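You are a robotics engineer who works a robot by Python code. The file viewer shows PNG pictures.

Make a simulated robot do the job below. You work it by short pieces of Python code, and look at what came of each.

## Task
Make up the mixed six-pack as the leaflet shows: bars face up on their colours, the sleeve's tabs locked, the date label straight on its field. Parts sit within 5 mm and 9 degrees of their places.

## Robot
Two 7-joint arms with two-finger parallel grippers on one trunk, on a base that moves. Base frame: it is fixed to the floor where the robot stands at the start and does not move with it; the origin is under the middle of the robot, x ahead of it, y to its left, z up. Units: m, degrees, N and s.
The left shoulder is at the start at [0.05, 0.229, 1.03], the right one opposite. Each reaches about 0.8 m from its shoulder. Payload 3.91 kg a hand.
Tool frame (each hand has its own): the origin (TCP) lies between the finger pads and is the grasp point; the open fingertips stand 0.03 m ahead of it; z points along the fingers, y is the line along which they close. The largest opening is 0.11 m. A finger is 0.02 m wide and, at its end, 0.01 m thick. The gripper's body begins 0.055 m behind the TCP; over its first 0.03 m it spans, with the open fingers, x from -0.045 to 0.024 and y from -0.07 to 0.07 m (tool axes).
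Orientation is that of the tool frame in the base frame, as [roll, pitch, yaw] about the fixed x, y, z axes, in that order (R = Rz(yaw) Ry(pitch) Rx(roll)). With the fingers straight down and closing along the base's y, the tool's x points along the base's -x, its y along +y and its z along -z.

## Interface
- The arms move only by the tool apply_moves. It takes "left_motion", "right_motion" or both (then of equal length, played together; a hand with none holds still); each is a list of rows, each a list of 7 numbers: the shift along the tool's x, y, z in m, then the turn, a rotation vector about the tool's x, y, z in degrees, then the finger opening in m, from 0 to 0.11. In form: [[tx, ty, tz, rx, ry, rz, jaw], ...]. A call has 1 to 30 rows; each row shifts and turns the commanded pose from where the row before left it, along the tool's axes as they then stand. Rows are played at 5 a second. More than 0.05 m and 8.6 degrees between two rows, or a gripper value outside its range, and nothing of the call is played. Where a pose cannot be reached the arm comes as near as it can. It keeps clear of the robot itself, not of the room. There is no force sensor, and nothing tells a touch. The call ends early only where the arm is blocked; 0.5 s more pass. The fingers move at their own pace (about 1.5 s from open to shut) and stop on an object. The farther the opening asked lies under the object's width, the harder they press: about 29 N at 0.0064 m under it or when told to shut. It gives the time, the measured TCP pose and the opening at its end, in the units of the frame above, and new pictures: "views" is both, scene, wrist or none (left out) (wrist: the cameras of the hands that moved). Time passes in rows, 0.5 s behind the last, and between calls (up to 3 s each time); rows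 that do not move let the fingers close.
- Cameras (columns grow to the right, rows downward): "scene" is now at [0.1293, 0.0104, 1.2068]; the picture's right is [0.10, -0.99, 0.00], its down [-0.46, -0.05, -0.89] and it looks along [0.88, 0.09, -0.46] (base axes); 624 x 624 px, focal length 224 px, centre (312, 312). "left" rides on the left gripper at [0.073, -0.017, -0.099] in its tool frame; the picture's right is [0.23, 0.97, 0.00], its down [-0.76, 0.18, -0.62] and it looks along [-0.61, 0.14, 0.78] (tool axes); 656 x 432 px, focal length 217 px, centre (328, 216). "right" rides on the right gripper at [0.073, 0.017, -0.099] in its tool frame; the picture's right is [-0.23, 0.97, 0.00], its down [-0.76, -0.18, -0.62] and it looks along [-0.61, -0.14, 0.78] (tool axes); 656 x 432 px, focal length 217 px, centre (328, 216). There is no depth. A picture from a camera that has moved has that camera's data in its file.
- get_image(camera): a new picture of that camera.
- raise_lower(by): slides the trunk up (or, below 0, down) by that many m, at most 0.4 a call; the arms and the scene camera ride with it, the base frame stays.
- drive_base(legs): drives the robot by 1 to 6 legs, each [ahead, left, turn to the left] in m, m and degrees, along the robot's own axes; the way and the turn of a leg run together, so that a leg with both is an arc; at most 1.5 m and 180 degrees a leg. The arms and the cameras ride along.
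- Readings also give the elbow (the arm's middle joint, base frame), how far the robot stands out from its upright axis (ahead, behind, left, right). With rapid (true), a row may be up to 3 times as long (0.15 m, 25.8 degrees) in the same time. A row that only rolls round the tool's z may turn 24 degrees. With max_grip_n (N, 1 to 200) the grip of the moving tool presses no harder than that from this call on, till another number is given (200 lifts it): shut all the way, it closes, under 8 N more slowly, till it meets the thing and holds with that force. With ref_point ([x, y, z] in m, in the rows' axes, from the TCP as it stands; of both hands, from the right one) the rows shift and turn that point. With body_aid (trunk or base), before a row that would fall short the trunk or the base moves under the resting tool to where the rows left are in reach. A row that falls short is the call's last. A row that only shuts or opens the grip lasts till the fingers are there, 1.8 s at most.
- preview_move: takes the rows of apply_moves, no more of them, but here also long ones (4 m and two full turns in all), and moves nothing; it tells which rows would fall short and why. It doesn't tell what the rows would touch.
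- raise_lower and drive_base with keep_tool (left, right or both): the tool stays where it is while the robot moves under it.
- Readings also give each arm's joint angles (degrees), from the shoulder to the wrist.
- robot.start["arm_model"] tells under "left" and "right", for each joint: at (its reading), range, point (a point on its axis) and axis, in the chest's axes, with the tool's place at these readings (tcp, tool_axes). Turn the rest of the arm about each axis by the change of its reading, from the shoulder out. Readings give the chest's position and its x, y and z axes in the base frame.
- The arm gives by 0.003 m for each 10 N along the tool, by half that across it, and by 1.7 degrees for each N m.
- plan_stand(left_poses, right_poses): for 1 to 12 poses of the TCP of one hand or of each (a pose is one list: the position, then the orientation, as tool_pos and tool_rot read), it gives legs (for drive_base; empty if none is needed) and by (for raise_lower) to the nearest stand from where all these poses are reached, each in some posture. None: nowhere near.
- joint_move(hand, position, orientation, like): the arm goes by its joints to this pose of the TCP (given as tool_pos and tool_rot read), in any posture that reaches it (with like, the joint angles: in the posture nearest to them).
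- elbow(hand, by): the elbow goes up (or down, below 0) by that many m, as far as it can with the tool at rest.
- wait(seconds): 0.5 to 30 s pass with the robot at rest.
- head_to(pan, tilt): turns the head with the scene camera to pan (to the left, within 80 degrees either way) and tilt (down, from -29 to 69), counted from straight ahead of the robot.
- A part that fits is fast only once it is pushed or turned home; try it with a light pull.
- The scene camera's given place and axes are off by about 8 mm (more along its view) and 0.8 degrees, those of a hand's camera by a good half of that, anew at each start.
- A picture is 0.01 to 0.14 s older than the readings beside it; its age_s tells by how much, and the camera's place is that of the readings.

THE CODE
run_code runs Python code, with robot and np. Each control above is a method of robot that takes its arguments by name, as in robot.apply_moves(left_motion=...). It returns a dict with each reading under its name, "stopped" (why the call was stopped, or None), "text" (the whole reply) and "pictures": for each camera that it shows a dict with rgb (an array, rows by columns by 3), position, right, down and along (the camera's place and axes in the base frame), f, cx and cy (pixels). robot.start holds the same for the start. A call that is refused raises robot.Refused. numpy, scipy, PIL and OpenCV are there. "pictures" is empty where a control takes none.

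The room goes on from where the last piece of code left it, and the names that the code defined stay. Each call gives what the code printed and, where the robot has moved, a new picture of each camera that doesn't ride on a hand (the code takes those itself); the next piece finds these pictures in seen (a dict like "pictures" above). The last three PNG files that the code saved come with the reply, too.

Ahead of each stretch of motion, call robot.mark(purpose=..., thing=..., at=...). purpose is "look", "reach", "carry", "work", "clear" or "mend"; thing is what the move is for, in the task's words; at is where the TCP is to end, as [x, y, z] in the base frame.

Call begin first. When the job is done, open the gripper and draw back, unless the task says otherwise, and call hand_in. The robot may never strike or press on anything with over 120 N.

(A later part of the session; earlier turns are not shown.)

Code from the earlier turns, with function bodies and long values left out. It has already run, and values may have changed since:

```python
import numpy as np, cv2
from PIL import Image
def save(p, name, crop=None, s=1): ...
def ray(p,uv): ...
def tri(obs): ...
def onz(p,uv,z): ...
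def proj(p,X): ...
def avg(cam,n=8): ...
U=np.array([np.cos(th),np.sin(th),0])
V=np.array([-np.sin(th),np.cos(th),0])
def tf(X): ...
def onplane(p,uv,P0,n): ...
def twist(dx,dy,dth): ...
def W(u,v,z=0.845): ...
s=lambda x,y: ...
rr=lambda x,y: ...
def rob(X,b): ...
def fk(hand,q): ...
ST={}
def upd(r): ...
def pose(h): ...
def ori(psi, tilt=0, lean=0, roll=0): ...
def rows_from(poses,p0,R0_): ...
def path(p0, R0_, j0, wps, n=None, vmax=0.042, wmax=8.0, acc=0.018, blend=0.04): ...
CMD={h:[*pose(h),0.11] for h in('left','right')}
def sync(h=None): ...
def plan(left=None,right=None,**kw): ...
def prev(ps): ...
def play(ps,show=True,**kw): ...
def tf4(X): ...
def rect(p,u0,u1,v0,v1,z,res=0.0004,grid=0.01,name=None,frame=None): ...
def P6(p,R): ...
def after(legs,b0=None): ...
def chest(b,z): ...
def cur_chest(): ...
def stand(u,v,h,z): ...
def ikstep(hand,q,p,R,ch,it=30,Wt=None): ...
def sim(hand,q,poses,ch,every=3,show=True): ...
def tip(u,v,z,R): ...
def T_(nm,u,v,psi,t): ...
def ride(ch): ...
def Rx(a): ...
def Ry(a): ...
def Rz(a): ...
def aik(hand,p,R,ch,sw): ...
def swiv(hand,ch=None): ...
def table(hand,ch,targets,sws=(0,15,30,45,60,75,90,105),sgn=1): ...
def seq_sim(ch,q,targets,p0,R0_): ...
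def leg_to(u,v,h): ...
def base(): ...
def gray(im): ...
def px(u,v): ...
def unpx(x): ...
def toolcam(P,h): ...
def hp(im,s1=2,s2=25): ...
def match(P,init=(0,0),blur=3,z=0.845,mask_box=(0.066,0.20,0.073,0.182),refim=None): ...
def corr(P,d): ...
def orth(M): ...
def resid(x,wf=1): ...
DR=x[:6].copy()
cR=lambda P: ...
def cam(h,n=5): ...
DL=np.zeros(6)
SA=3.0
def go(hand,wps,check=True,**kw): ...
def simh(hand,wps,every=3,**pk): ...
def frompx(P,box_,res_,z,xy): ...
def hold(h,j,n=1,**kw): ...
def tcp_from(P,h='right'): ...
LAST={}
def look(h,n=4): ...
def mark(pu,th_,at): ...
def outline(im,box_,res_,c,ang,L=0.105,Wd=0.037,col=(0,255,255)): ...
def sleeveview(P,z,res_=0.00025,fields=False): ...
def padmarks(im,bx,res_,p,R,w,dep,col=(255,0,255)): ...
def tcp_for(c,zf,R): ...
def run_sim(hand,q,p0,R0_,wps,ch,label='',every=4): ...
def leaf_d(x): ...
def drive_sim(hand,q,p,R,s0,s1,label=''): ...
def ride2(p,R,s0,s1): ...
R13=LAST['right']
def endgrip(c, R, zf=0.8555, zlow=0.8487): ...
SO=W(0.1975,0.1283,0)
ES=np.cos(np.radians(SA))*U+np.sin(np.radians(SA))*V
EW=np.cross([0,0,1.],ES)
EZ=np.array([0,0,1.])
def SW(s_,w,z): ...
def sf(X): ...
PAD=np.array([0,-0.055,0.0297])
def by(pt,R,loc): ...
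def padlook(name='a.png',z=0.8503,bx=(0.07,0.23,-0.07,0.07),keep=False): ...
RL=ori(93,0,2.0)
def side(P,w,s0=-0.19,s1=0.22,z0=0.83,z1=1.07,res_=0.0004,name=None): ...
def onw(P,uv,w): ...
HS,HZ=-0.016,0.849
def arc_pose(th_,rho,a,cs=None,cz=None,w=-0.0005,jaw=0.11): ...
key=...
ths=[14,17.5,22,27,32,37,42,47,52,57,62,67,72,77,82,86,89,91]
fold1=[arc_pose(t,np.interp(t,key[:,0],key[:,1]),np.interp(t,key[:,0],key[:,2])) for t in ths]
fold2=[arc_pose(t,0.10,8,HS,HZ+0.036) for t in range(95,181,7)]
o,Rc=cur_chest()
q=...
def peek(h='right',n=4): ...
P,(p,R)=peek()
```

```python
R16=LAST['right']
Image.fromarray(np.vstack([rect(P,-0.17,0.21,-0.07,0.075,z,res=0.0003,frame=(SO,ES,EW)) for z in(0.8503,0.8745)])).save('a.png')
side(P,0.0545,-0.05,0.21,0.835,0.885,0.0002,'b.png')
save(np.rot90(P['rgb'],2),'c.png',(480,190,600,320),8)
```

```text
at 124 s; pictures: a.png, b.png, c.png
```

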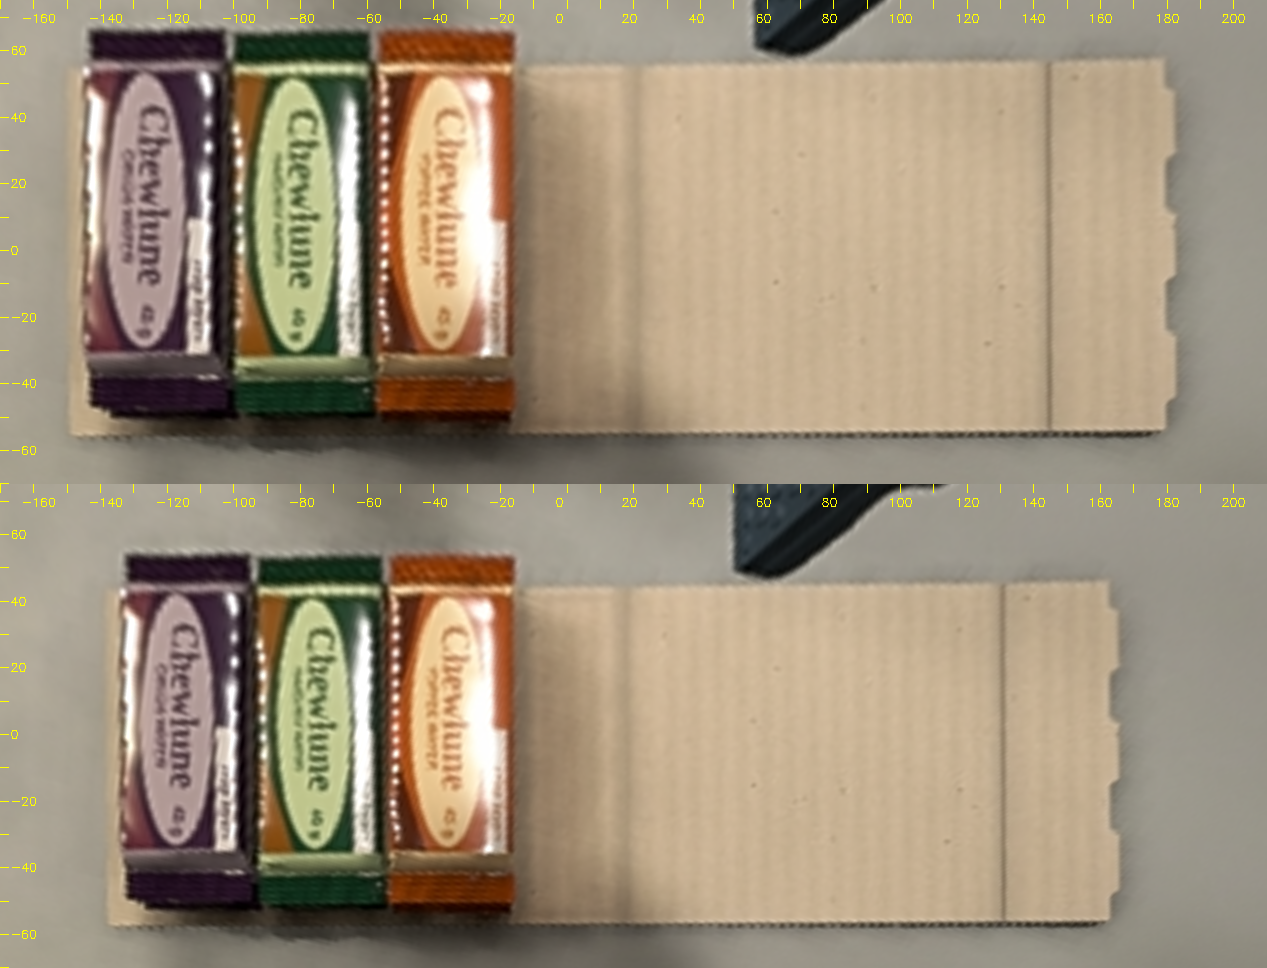

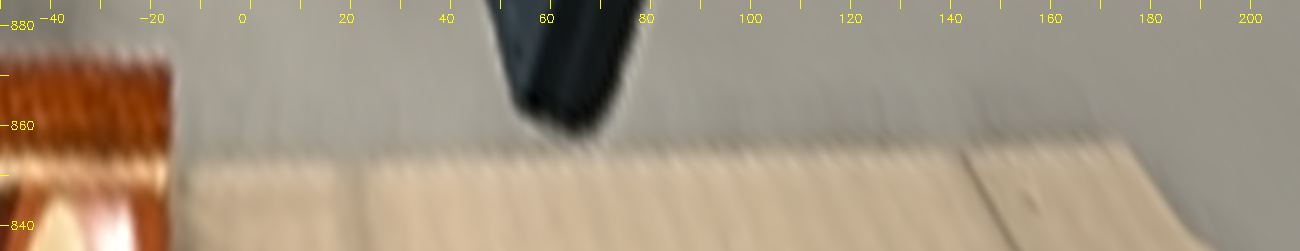

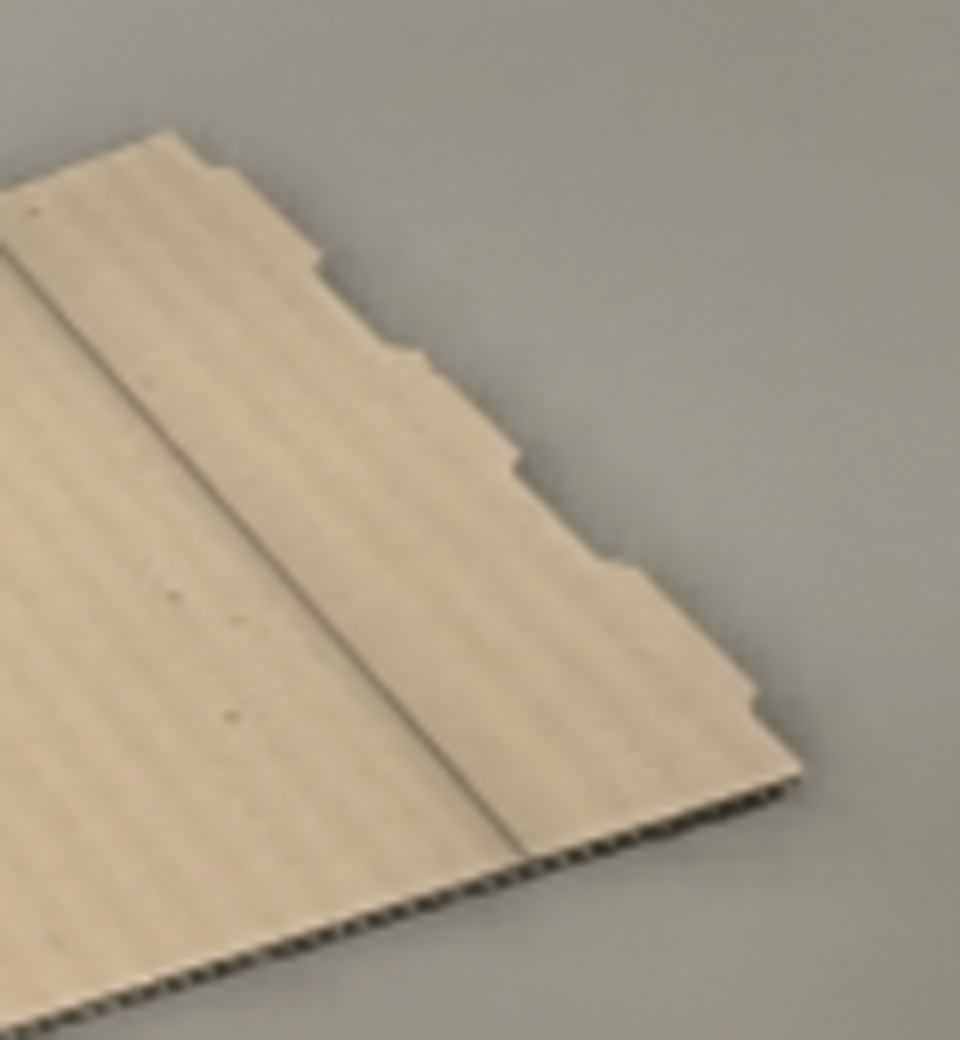

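```python
g=by(SW(0.189,0.001,0.8525),RL,PAD);mark('mend','sleeve flap',g)
CMD['right'][0],CMD['right'][1]=p,R
wp=[(g+[0,0,0.055],RL,0.11),(g,RL,0.11,0.012)]
def scoop(s0,hs,w=0.001):
    # pad edge path: (s offset from tab tip, z, lean)
    k=[(0.000,0.8512,2),(-0.0025,0.8514,2),(-0.004,0.8535,2),(-0.0058,0.8575,2),(-0.0078,0.863,4),(-0.0098,0.869,10),(-0.012,0.8755,17),(-0.0145,0.882,24.5),(-0.017,0.8885,32),(-0.020,0.895,39.5),(-0.023,0.901,47),(-0.0262,0.9065,54),(-0.030,0.910,60),(-0.037,0.910,62),(-0.046,0.908,62),(-0.055,0.906,62),(-0.061,0.905,62)]
    return [(by(SW(s0+ds,w,z),ori(93,0,a),PAD),ori(93,0,a),0.11) for ds,z,a in k]
ps=plan(right=wp)['right']
sim('right',ST['right_joint angles'],ps+scoop(0.181,HS),cur_chest(),every=3)
rw=np.array(rows_from(scoop(0.181,HS),g,RL));print(np.linalg.norm(rw[:,:3],axis=1).round(3),np.linalg.norm(rw[:,3:6],axis=1).round(1))
go('right',wp,blend=0.03)
P=padlook(bx=(0.07,0.21,-0.07,0.07));save(np.rot90(P['rgb'],2),'b.png',(330,160,470,350),6)
print(onw(P,rr(722,366),0.0555))
side(P,0.0555,0.07,0.21,0.835,0.875,0.00012,'c.png');
```

```text
0 [0.186 0.128 1.031] q [ 105.  101.  -79.  131.  -67.   98. -116.] e 0.0 elb [ 0.479 -0.005  1.102]
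3 [0.285 0.133 0.969] q [ 100.  116.  -86.  130.  -80.   99. -136.] e 0.0 elb [ 0.503 -0.082  1.089]
6 [0.33  0.136 0.928] q [  97.  122.  -92.  127.  -89.   94. -144.] e 0.0 elb [ 0.506 -0.11   1.09 ]
9 [0.332 0.136 0.894] q [  96.  122.  -99.  127.  -93.   88. -145.] e 0.0 elb [ 0.507 -0.113  1.091]
12 [0.322 0.136 0.883] q [  96.  121. -101.  128.  -94.   86. -143.] e 0.0 elb [ 0.506 -0.106  1.091]
15 [0.318 0.136 0.896] q [  97.  121.  -99.  128.  -91.   87. -144.] e 0.0 elb [ 0.506 -0.108  1.089]
18 [0.326 0.136 0.932] q [ 103.  128.  -96.  119.  -72.   89. -158.] e 0.0 elb [ 0.505 -0.141  1.067]
21 [0.339 0.137 0.961] q [ 110.  131.  -98.  107.  -54.   93. -169.] e 0.0 elb [ 0.5   -0.152  1.042]
24 [0.342 0.137 0.973] q [ 119.  133. -104.  100.  -45.   97. -172.] e 0.0 elb [ 0.492 -0.15   1.011]
27 [0.318 0.136 0.968] q [ 119.  133. -106.  105.  -45.   93. -170.] e 0.0 elb [ 0.491 -0.152  1.007]
[0.008 0.003 0.003 0.004 0.007 0.011 0.013 0.012 0.012 0.011 0.01  0.008
 0.005 0.005 0.009 0.009 0.006] [0.  0.  0.  0.  2.  6.  7.  7.5 7.5 7.5 7.5 7.  6.  2.  0.  0.  0. ]
right at [0.3315 0.1387 0.8834] err mm [-0.9  2.4 -0.7] deg 0.2 w 0.1103 elbow [ 0.508 -0.109  1.088] [97.6, 121.8, -103.1, 126.4, -95.5, 85.7, -145.4] t 127.0
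pad [0.1885 0.0012 0.8505] reading [0.1883 0.0035 0.8518] near [0.0786 0.0011 0.8544]
[0.1752 0.0555 0.8448]
at 127 s; pictures: scene, a.png, b.png, c.png
```

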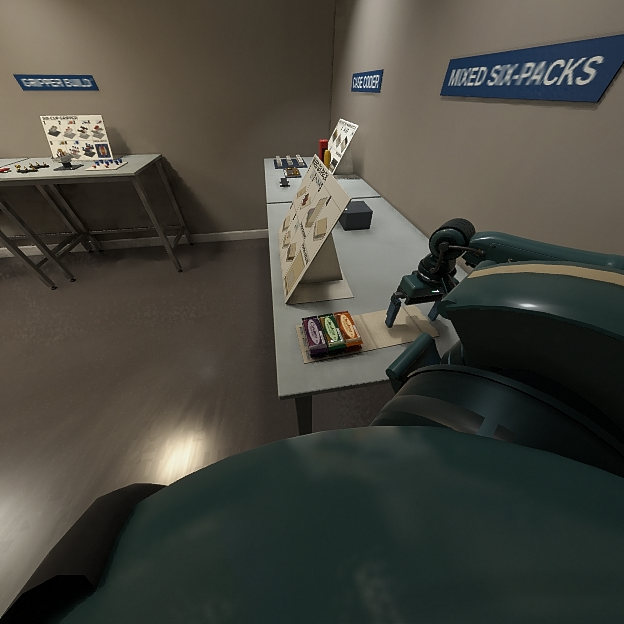

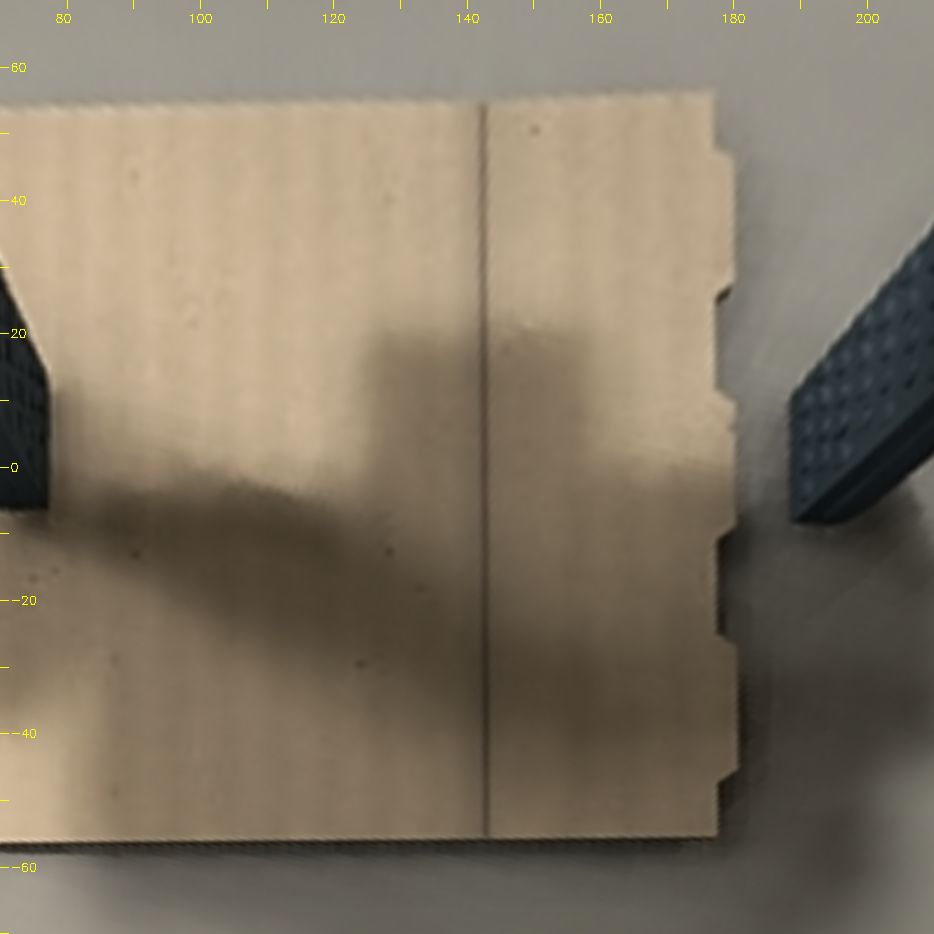

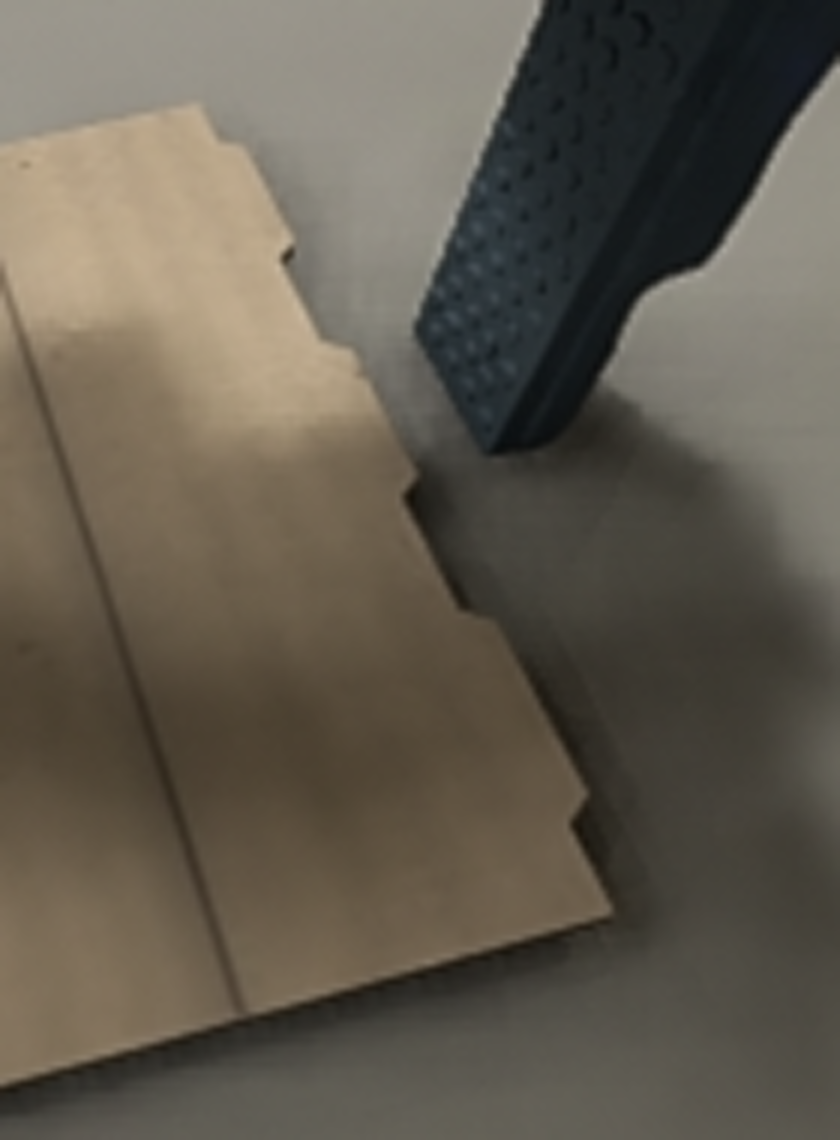

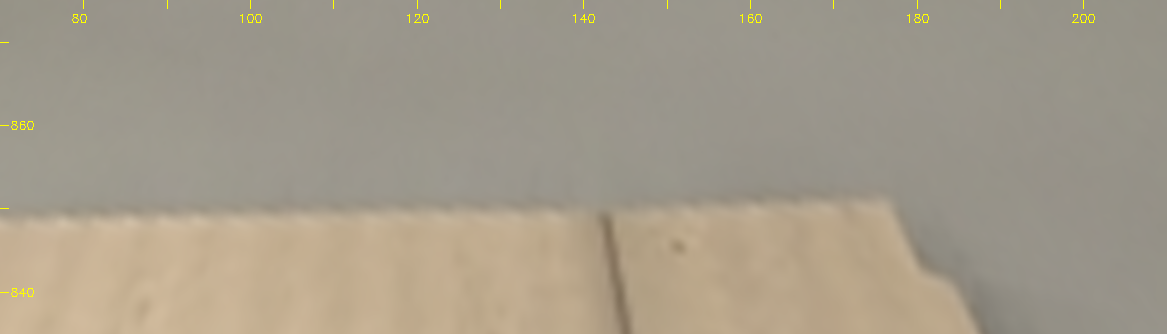

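```python
def scoop(s0,w=0.0007):
    k=[(0.004,0.8502,2),(0.000,0.8502,2),(-0.0022,0.8504,2),(-0.0036,0.8528,2),(-0.0053,0.857,2),(-0.0072,0.8625,4),(-0.0092,0.8685,10),(-0.0114,0.875,17),(-0.0139,0.8815,24.5),(-0.0165,0.888,32),(-0.0195,0.8945,39.5),(-0.0226,0.901,47),(-0.026,0.907,53),(-0.031,0.912,57),(-0.038,0.9125,58),(-0.045,0.911,58)]
    return [(by(SW(s0+ds,w,z),ori(93,0,a),PAD),ori(93,0,a),0.11) for ds,z,a in k]
sc=scoop(0.1795)
r=prev({'right':sc})
if 'every row is in reach' in r['text']:
    mark('work','sleeve back wall',sc[-1][0])
    play({'right':sc})
    P,(p,R)=peek();print('pad',sf(p+R@PAD));save(np.rot90(P['rgb'],2),'b.png',s=2)
    side(P,0.055,-0.12,0.2,0.83,0.97,0.00025,'a.png')
```

```text
every row is in reach
right at [0.3286 0.1379 0.9736] err mm [0.8 2.1 0.2] deg 0.32 w 0.1103 elbow [ 0.496 -0.148  1.026] [115.8, 132.1, -103.0, 103.9, -46.7, 93.9, -170.4] t 130.7
pad [0.135  0.0015 0.9122]
at 131 s; pictures: scene, b.png, a.png
```

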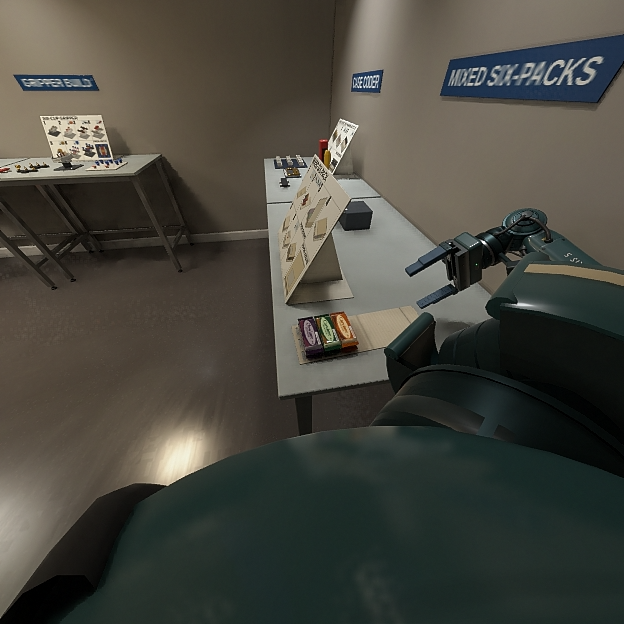

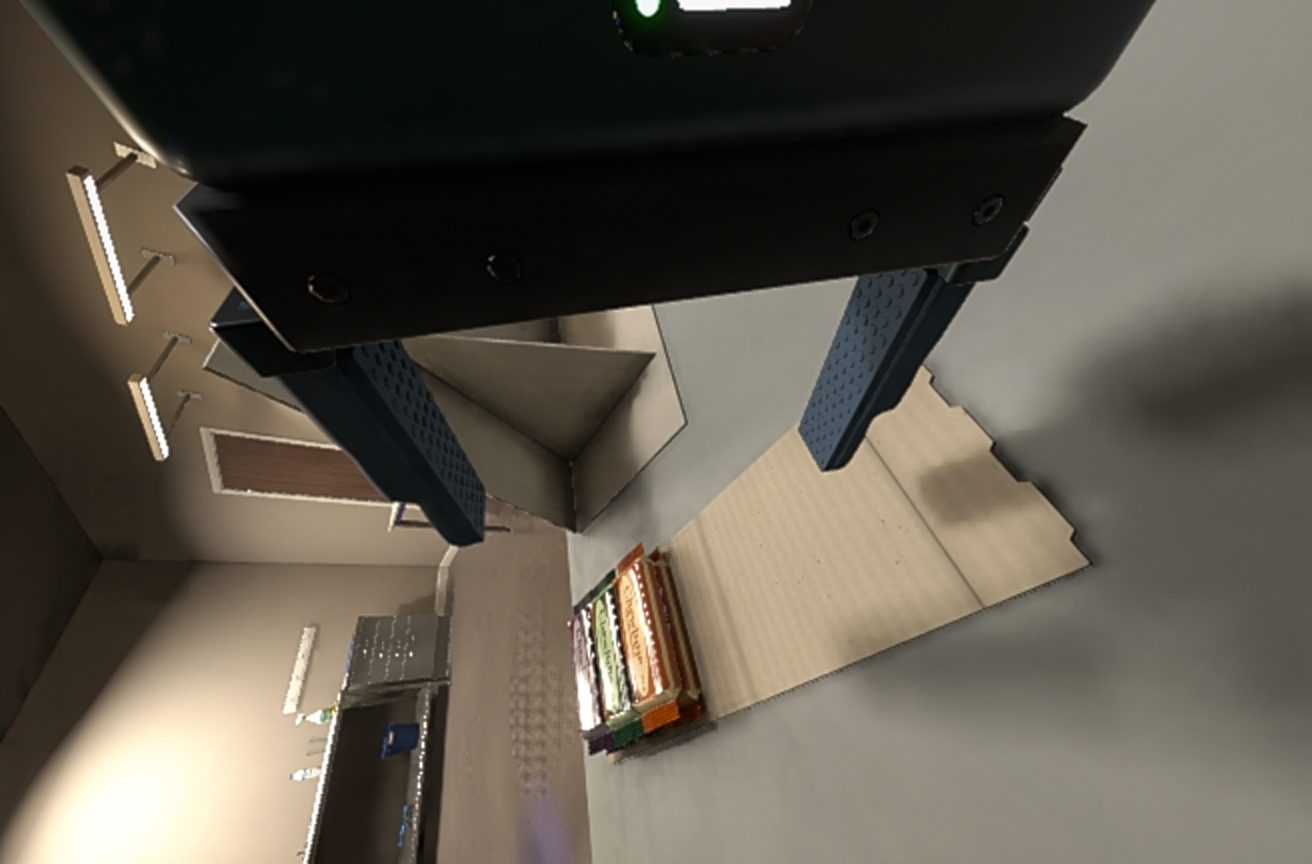

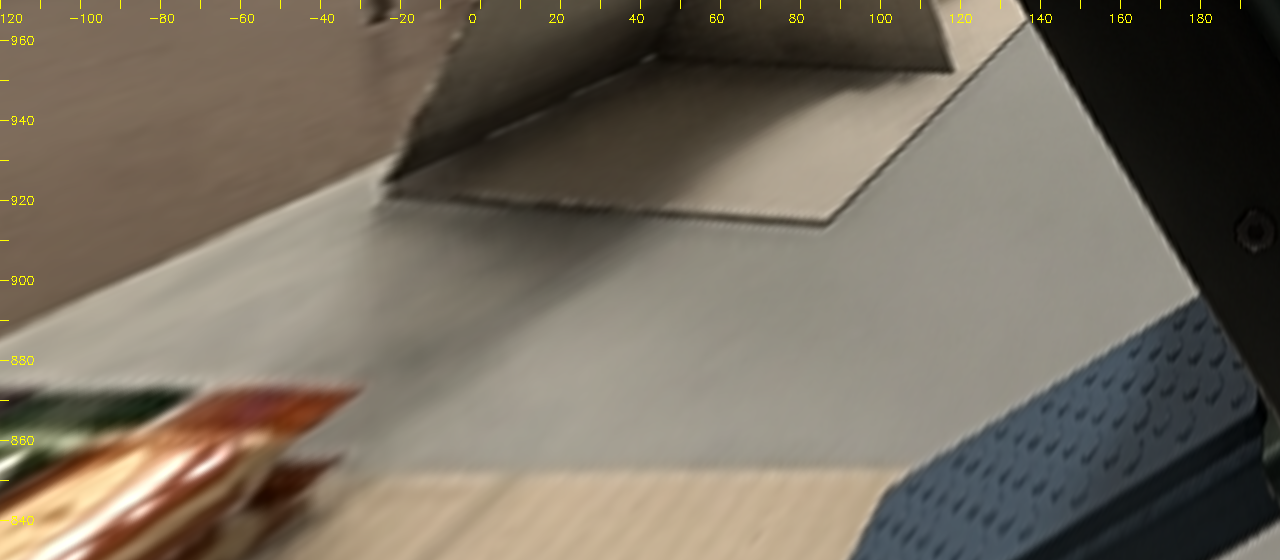

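```python
R17=LAST['right']
Image.fromarray(rect(P,-0.19,0.21,-0.15,0.08,0.8503,res=0.0003,frame=(SO,ES,EW))).save('a.png')
for nm,uv in dict(corner=rr(1090,565),h3=rr(983,608),nearend=rr(609,762)).items(): print(nm,sf(onz(P,uv,0.8507)),tf4(onz(P,uv,0.8507)))
Q=cR(R16)
for uv in(rr(950,863),rr(1311,789)): print('end edge',tf4(onz(Q,uv,0.8485)))
for uv in(rr(474,863),rr(500,400)): print('front edge',tf4(onz(Q,uv,0.8485)))
Q=cR(R13)
for uv in((1065/2,500/2),(1311/2,433/2)): print('end edge',tf4(onz(Q,uv,0.8485)))
```

```text
corner [ 0.1652 -0.0538  0.8507] [0.3653 0.0833 0.8507]
h3 [ 0.1312 -0.0536  0.8507] [0.3313 0.0817 0.8507]
nearend [-0.1596 -0.0542  0.8507] [0.0409 0.0658 0.8507]
end edge [ 0.2261 -0.0011  0.8485]
end edge [3.663e-01 2.000e-04 8.485e-01]
front edge [-0.005   0.0318  0.8485]
front edge [-0.0043  0.373   0.8485]
end edge [4.951e-01 4.000e-04 8.485e-01]
end edge [ 0.6034 -0.002   0.8485]
at 131 s; pictures: a.png
```

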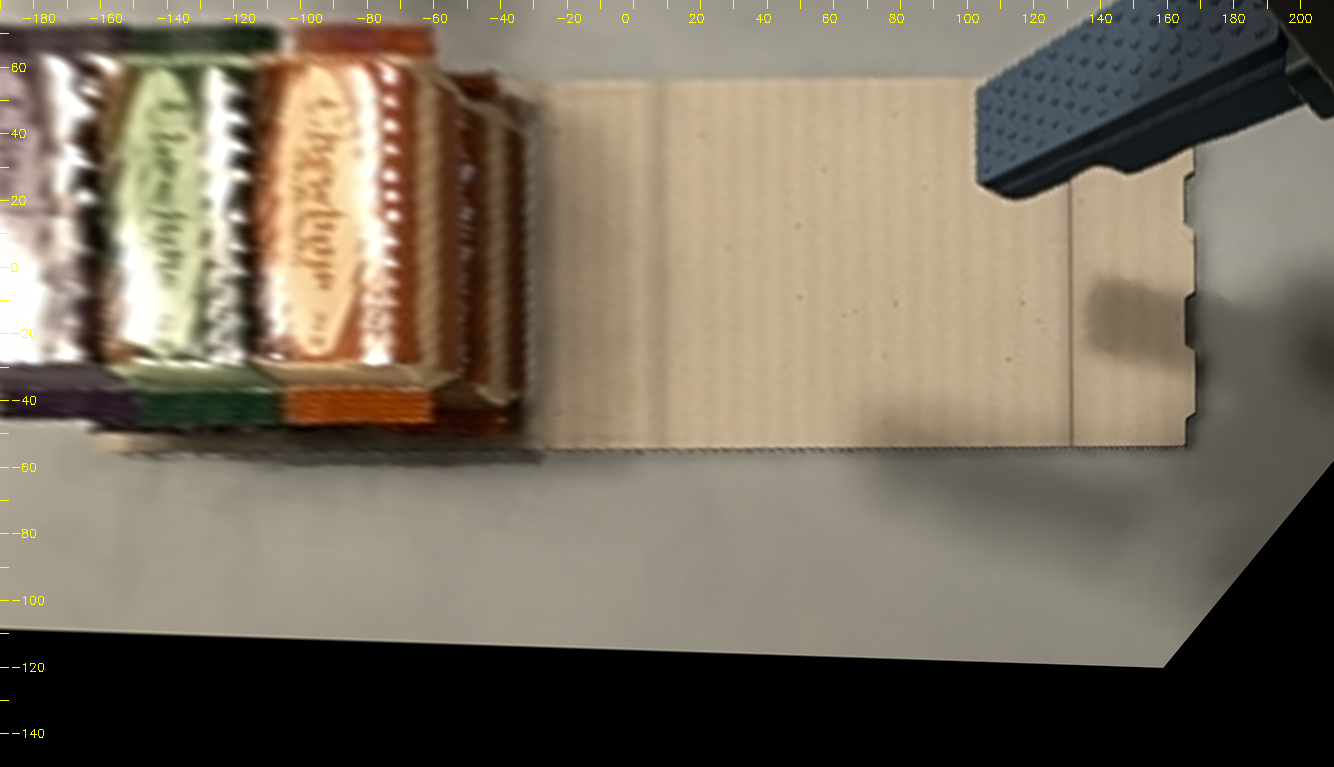

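```python
def setframe(u,v,ang):
    global SO,ES,EW,SA
    SA=ang;SO=W(u,v,0);ES=np.cos(np.radians(ang))*U+np.sin(np.radians(ang))*V;EW=np.cross(EZ,ES)
def dragposes(n=8,z=0.8505):
    out=[];c=np.array([0.110,0.1246]);a=3.2;pa=c+0.2*np.array([np.cos(np.radians(a)),np.sin(np.radians(a))]);pb=np.array([0.320,0.040])
    for f_ in np.linspace(0,1,n+1):
        f2=f_*f_*(3-2*f_)*0.5+0.5*f_
        pt=pa+(pb-pa)*f2;d=pt-c;d/=np.linalg.norm(d);c=pt-0.2*d;a=np.degrees(np.arctan2(d[1],d[0]))
        out.append((W(*(pt-0.04*d),z+0.0297),ori(a+90),0.08))
    return out,c,a
dr,cc,aa=dragposes();print(cc,aa)
h1=cc+0.06*np.array([np.cos(np.radians(aa)),np.sin(np.radians(aa))]);keepf=(0.170,0.1279,3.2)
def foldposes(psi_off=90,w=-0.049):
    sg=1 if psi_off==90 else -1;out=[]
    def pz(s_,z,a,jaw=0.11):
        R=ori(SA+psi_off,0,sg*a);return (by(SW(s_,w,z),R,[0,-sg*jaw/2,0.0297]),R,jaw)
    pre=[pz(0.207,0.858,45),pz(0.176,0.826,45)]
    for t,d,a in[(3,.027,45),(8,.027,45),(15,.028,45),(23,.03,45),(31,.033,45),(39,.037,45),(47,.042,44),(55,.047,39),(63,.051,32),(71,.055,25),(79,.058,18),(86,.06,12),(91,.06,8)]:
        tr,ar=np.radians(t),np.radians(min(a,90-t))
        out.append(pz(0.196*np.cos(tr)-d*np.sin(ar)+0.002*np.sin(tr),0.8505+0.196*np.sin(tr)-d*np.cos(ar)-0.002*np.cos(tr),a))
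    f2=[pz(0.10*np.cos(np.radians(t))+0.002*np.sin(np.radians(t)),0.886+0.10*np.sin(np.radians(t))-0.002*np.cos(np.radians(t)),8) for t in range(98,181,8)]
    return pre,out,f2
setframe(*h1,aa)
p0,R0_=pose('right');hov=(dr[0][0]+[0,0,0.03],dr[0][1])
for F_ in[(-0.04,-0.35,75,1.11),(-0.04,-0.35,75,1.2),(-0.02,-0.38,85,1.2)]:
    print(F_);q,p,R=run_sim('right',np.array(ST['right_joint angles']),p0,R0_,[hov],cur_chest(),'hover')
    q=drive_sim('right',q,p,R,(0.03,-0.30,122.5,1.11),F_,'drive');ch=stand(*F_)
    q,p,R=run_sim('right',q,p,R,[dr[0],dr[4],dr[-1]],ch,'drag');pre,f1,f2=foldposes()
    q,p,R=run_sim('right',q,p,R,[(dr[-1][0]+[0,0,0.03],dr[-1][1])]+pre,ch,'under')
    q,p,R=run_sim('right',q,p,R,f1[1::2],ch,'up');q,p,R=run_sim('right',q,p,R,f2[::2],ch,'over')
setframe(*keepf)
```

```text
[0.13568372 0.11763703] -22.84162005666741
(-0.04, -0.35, 75, 1.11)
hover maxu 0.506 err 0.0000 leaf 0.139 lim 2 [  97.  112.  -98.  133.  -93.   90. -130.] elb [ 0.499 -0.061  1.099]
drive maxu 0.499 err 0.0000 [  93.   32.  -97.   78.  -86.   85. -152.] elb [ 0.405 -0.134  1.124]
drag maxu 0.453 err 0.0000 leaf 0.138 lim 20 [  92.   45. -100.   99.  -90.   81. -119.] elb [ 0.453 -0.189  1.115]
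under maxu 0.505 err 0.0000 leaf 0.213 lim 11 [  77.   76.  -92.  107.  -54.   54. -160.] elb [ 0.504 -0.35   1.089]
up maxu 0.504 err 0.0000 leaf 0.193 lim 14 [ 107.   32.  -93.  100.  -72.   82. -104.] elb [ 0.404 -0.146  1.189]
over maxu 0.387 err 0.0000 leaf 0.159 lim 32 [  99.    9. -100.   85.  -79.   74.  -98.] elb [ 0.303 -0.073  1.153]
(-0.04, -0.35, 75, 1.2)
hover maxu 0.506 err 0.0000 leaf 0.139 lim 2 [  97.  112.  -98.  133.  -93.   90. -130.] elb [ 0.499 -0.061  1.099]
drive maxu 0.499 err 0.0000 [  86.   30. -102.   74.  -90.   75. -153.] elb [ 0.398 -0.128  1.176]
drag maxu 0.444 err 0.0000 leaf 0.138 lim 19 [  84.   42. -105.   94.  -96.   71. -119.] elb [ 0.444 -0.178  1.17 ]
under maxu 0.502 err 0.0000 leaf 0.213 lim 0 [  66.   71.  -94.   99.  -52.   45. -171.] elb [ 0.499 -0.329  1.15 ]
up maxu 0.503 err 0.0000 leaf 0.193 lim 3 [  99.   33.  -99.  103.  -81.   73. -103.] elb [ 0.409 -0.14   1.239]
over maxu 0.392 err 0.0000 leaf 0.159 lim 31 [  89.    8. -104.   82.  -88.   68.  -98.] elb [ 0.298 -0.068  1.191]
(-0.02, -0.38, 85, 1.2)
hover maxu 0.506 err 0.0000 leaf 0.139 lim 2 [  97.  112.  -98.  133.  -93.   90. -130.] elb [ 0.499 -0.061  1.099]
drive maxu 0.498 err 0.0000 [  87.   40. -103.   79.  -90.   74. -149.] elb [ 0.416 -0.116  1.181]
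drag maxu 0.460 err 0.0000 leaf 0.138 lim 23 [  85.   51. -106.   98.  -96.   70. -114.] elb [ 0.46  -0.164  1.175]
under maxu 0.522 err 0.0000 leaf 0.213 lim 0 [  59.   81.  -90.  104.  -51.   40. -170.] elb [ 0.519 -0.317  1.164]
up maxu 0.522 err 0.0000 leaf 0.193 lim 4 [ 91.  41. -88. 106. -87.  80. -98.] elb [ 0.423 -0.122  1.203]
over maxu 0.406 err 0.0000 leaf 0.159 lim 33 [ 83.  17. -95.  84. -95.  74. -95.] elb [ 0.311 -0.058  1.16 ]
at 131 s; pictures: none, as the robot has not moved
```

```python
CMD['right'][0],CMD['right'][1]=tcp_from(R17)
mark('mend','sleeve',dr[0][0])
go('right',[(dr[0][0]+[0,0,0.03],dr[0][1],0.08)])
F_=(-0.04,-0.35,75)
r=upd(robot.drive_base(legs=[leg_to(*F_)],keep_tool='right'));print(r['stopped'],base(),tf4(pose('right')[0]),tf(ST['right_elbow']),'short' in r['text'],ST['right_joint angles'])
r=upd(robot.head_to(pan=-12,tilt=38))
P=look('right');sync('left');print(tf4(CMD['right'][0]),tf(pose('left')[0]))
rect(P,-0.15,0.21,-0.15,0.08,0.8507,res=0.0003,frame=(SO,ES,EW),name='a.png')
L4=avg('left',4);save(np.rot90(L4['rgb'],2),'b.png',s=2)
```

```text
right at [0.2698 0.1343 0.9093] err mm [ 0.   0.7 -0.9] deg 0.37 w 0.0798 elbow [ 0.497 -0.062  1.101] [93.8, 112.0, -95.1, 132.9, -91.9, 89.8, -129.6] t 133.1
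None (array([-0.042, -0.349]), 74.3) [0.2729 0.1315 0.9097] [ 0.405 -0.138  1.118] False [91.5, 31.1, -95.1, 76.4, -87.4, 86.3, -153.0]
[0.2737 0.1312 0.9098] [-0.248  0.088  1.19 ]
at 142 s; pictures: scene, a.png, b.png
```

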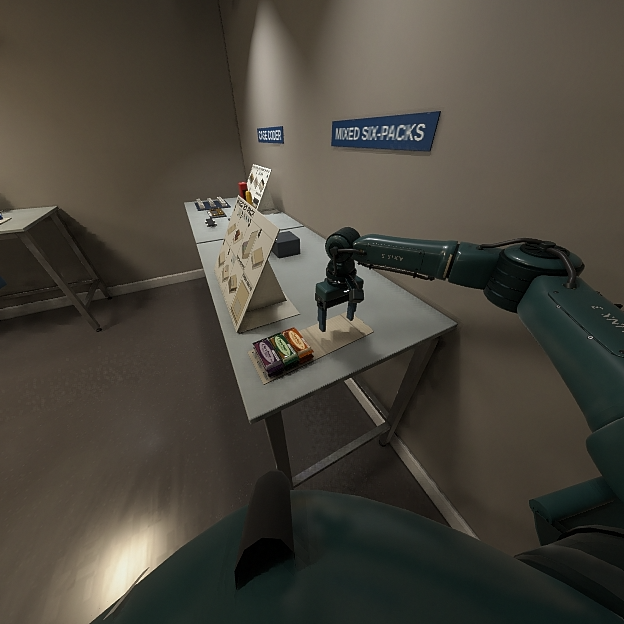

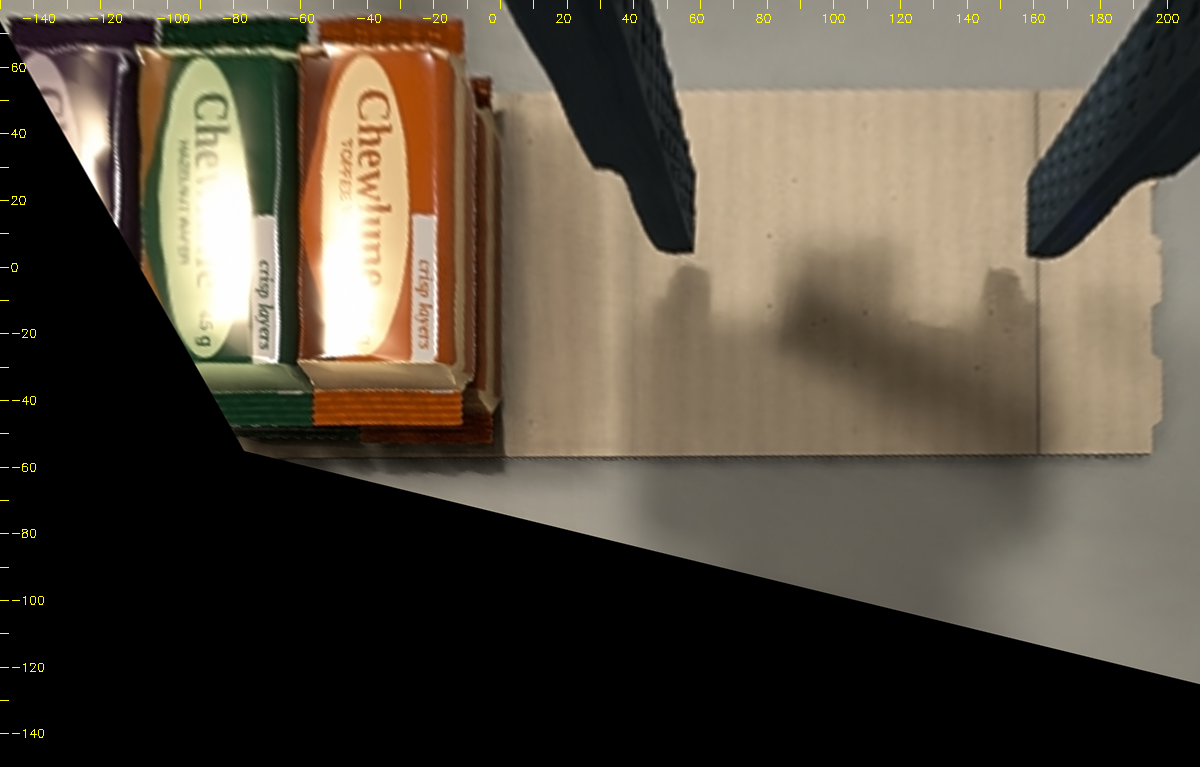

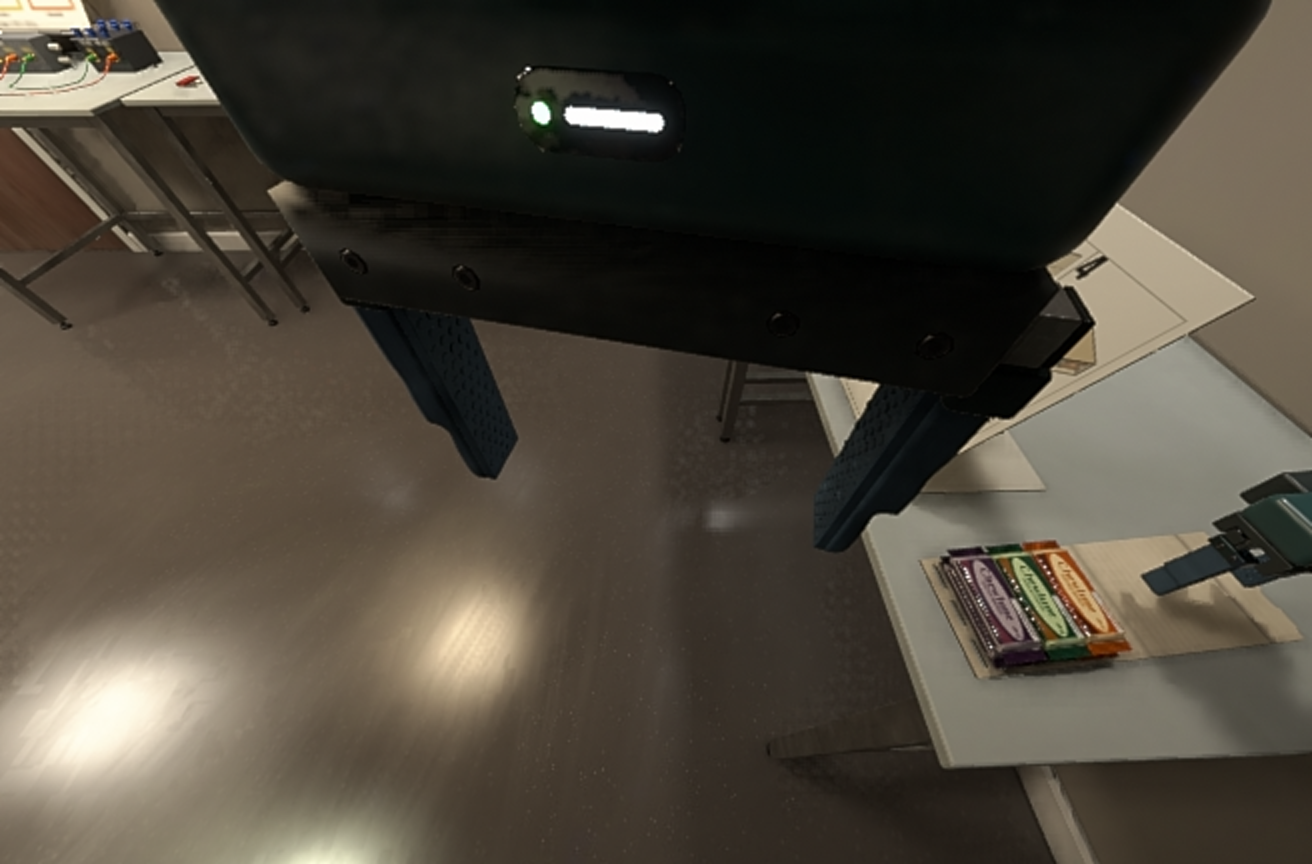

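```python
dr,cc,aa=dragposes(n=10,z=0.8507);sh=0.002*U-0.002*V;dr=[(p+sh,R,j) for p,R,j in dr]
mark('work','sleeve',dr[-1][0])
p0=CMD['right'][0]
down=[(p0+(dr[0][0]-p0)*f_,dr[0][1],0.08) for f_ in(0.3,0.65,0.88,1,1)]
up=[(dr[-1][0]+[0,0,z],dr[-1][1],j) for z,j in((0,0.08),(0.006,0.08),(0.018,0.09),(0.03,0.10))]
play({'right':down+dr[1:]+up})
P=look('right');h1=cc+0.06*np.array([np.cos(np.radians(aa)),np.sin(np.radians(aa))]);setframe(h1[0]+0.002,h1[1]-0.002,aa)
rect(P,-0.15,0.23,-0.10,0.10,0.8507,res=0.0003,frame=(SO,ES,EW),name='a.png');save(np.rot90(P['rgb'],2),'b.png',s=2)
```

```text
right at [0.284  0.0543 0.9087] err mm [-1.1  0.7 -1.7] deg 0.56 w 0.0993 elbow [ 0.453 -0.196  1.118] [91.6, 45.2, -94.8, 98.6, -89.1, 85.9, -119.4] t 145.9
at 146 s; pictures: scene, a.png, b.png
```

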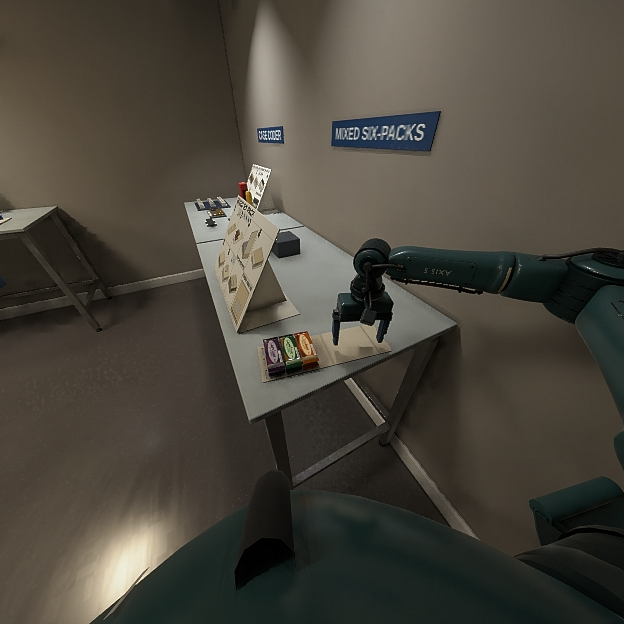

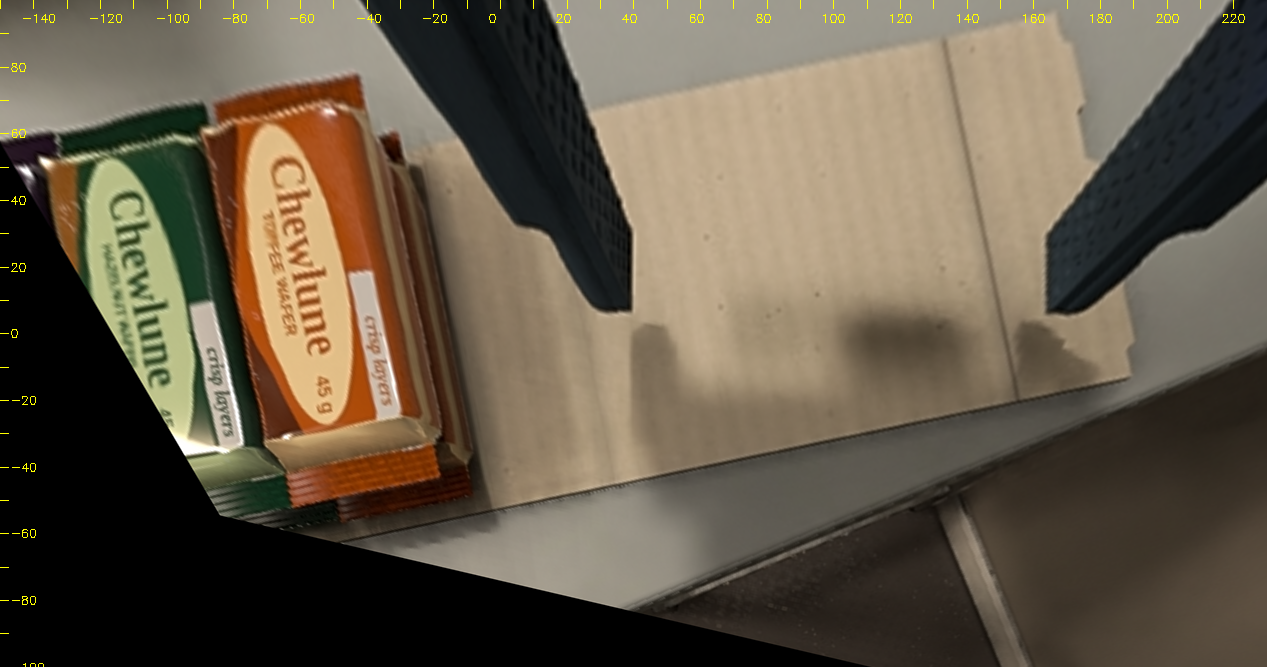

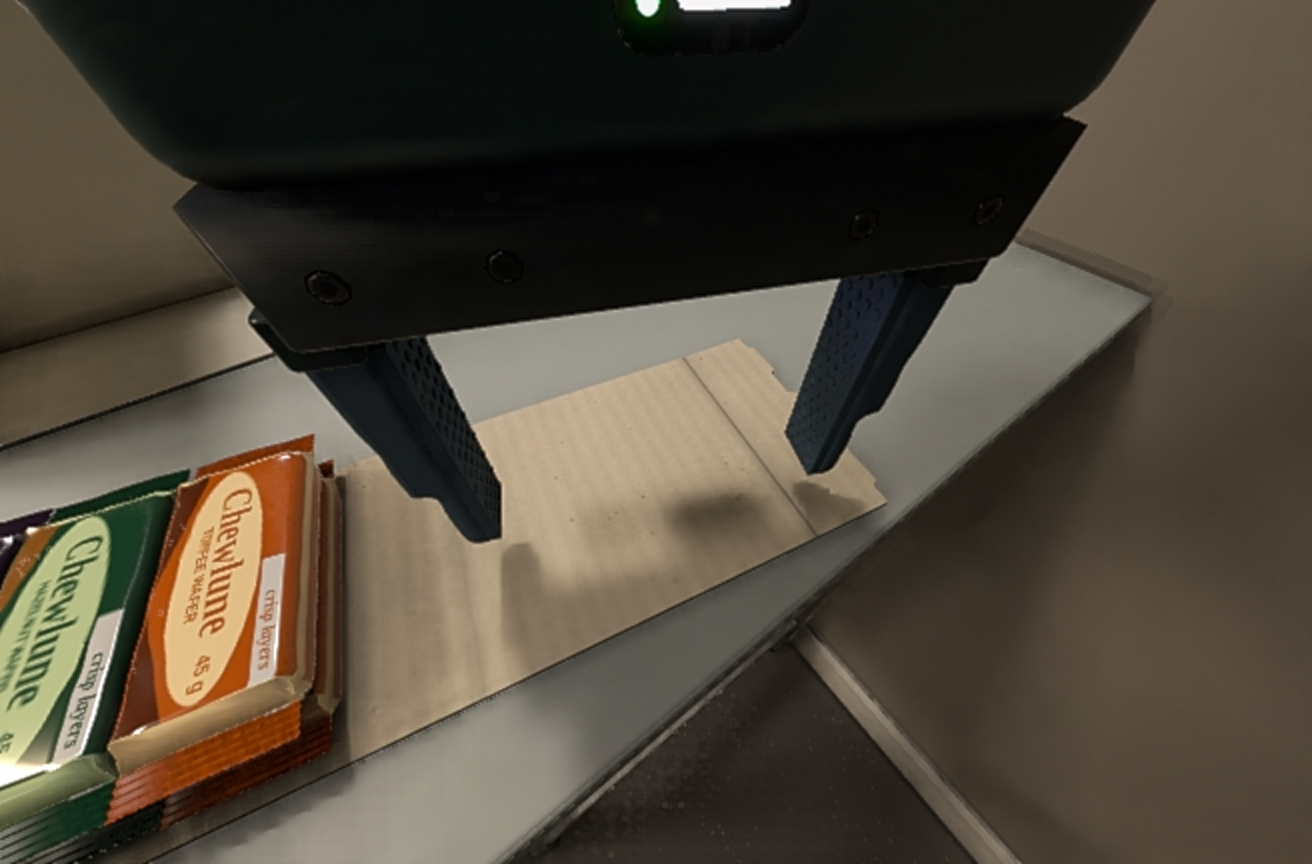

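```python
o=tf4(SW(-0.011,0.001,0));setframe(o[0],o[1],SA+11.8);print(o,SA,'corner',tf4(SW(0.1925,-0.055,0)))
cen=SW(-0.06,0,0);a0=SA
def dpose(da,z):
    a=np.radians(a0+da);e=np.cos(a)*U+np.sin(a)*V;R=ori(90+a0+da-5,0,2.0)
    return (by(cen+(0.205+0.0004*abs(da))*e+z*EZ,R,[0,-0.055,0.0297]),R,0.11)
p0=CMD['right'][0];d0=dpose(0,0.849)
ps=path(*CMD['right'],[(d0[0]+[0,0,0.014],d0[1],0.11),d0],vmax=0.02,blend=0.012)
ps+=[d0]+[dpose(-x,0.849) for x in(0.8,2.4,4.4,6.4,8.4,9.8,10.3)]+[dpose(-10.3,z) for z in(0.849,0.856,0.868,0.88)]
mark('work','sleeve',ps[-5][0])
play({'right':ps})
P=look('right');o=tf4(cen+0.062*(np.cos(np.radians(a0-10))*U+np.sin(np.radians(a0-10))*V));setframe(o[0],o[1],a0-10)
rect(P,-0.15,0.23,-0.10,0.10,0.8507,res=0.0003,frame=(SO,ES,EW),name='a.png');print(o,SA)
```

```text
[0.1833 0.0976 0.    ] -11.080003394257492 corner [0.3616 0.0066 0.    ]
right at [0.2727 0.0555 0.9115] err mm [ 1.9 -1.4 -0.1] deg 0.4 w 0.1099 elbow [ 0.449 -0.193  1.12 ] [91.0, 44.5, -94.0, 99.2, -89.4, 84.8, -114.9] t 149.4
[0.1823 0.0868 0.    ] -21.080003394257492
at 149 s; pictures: scene, a.png
```

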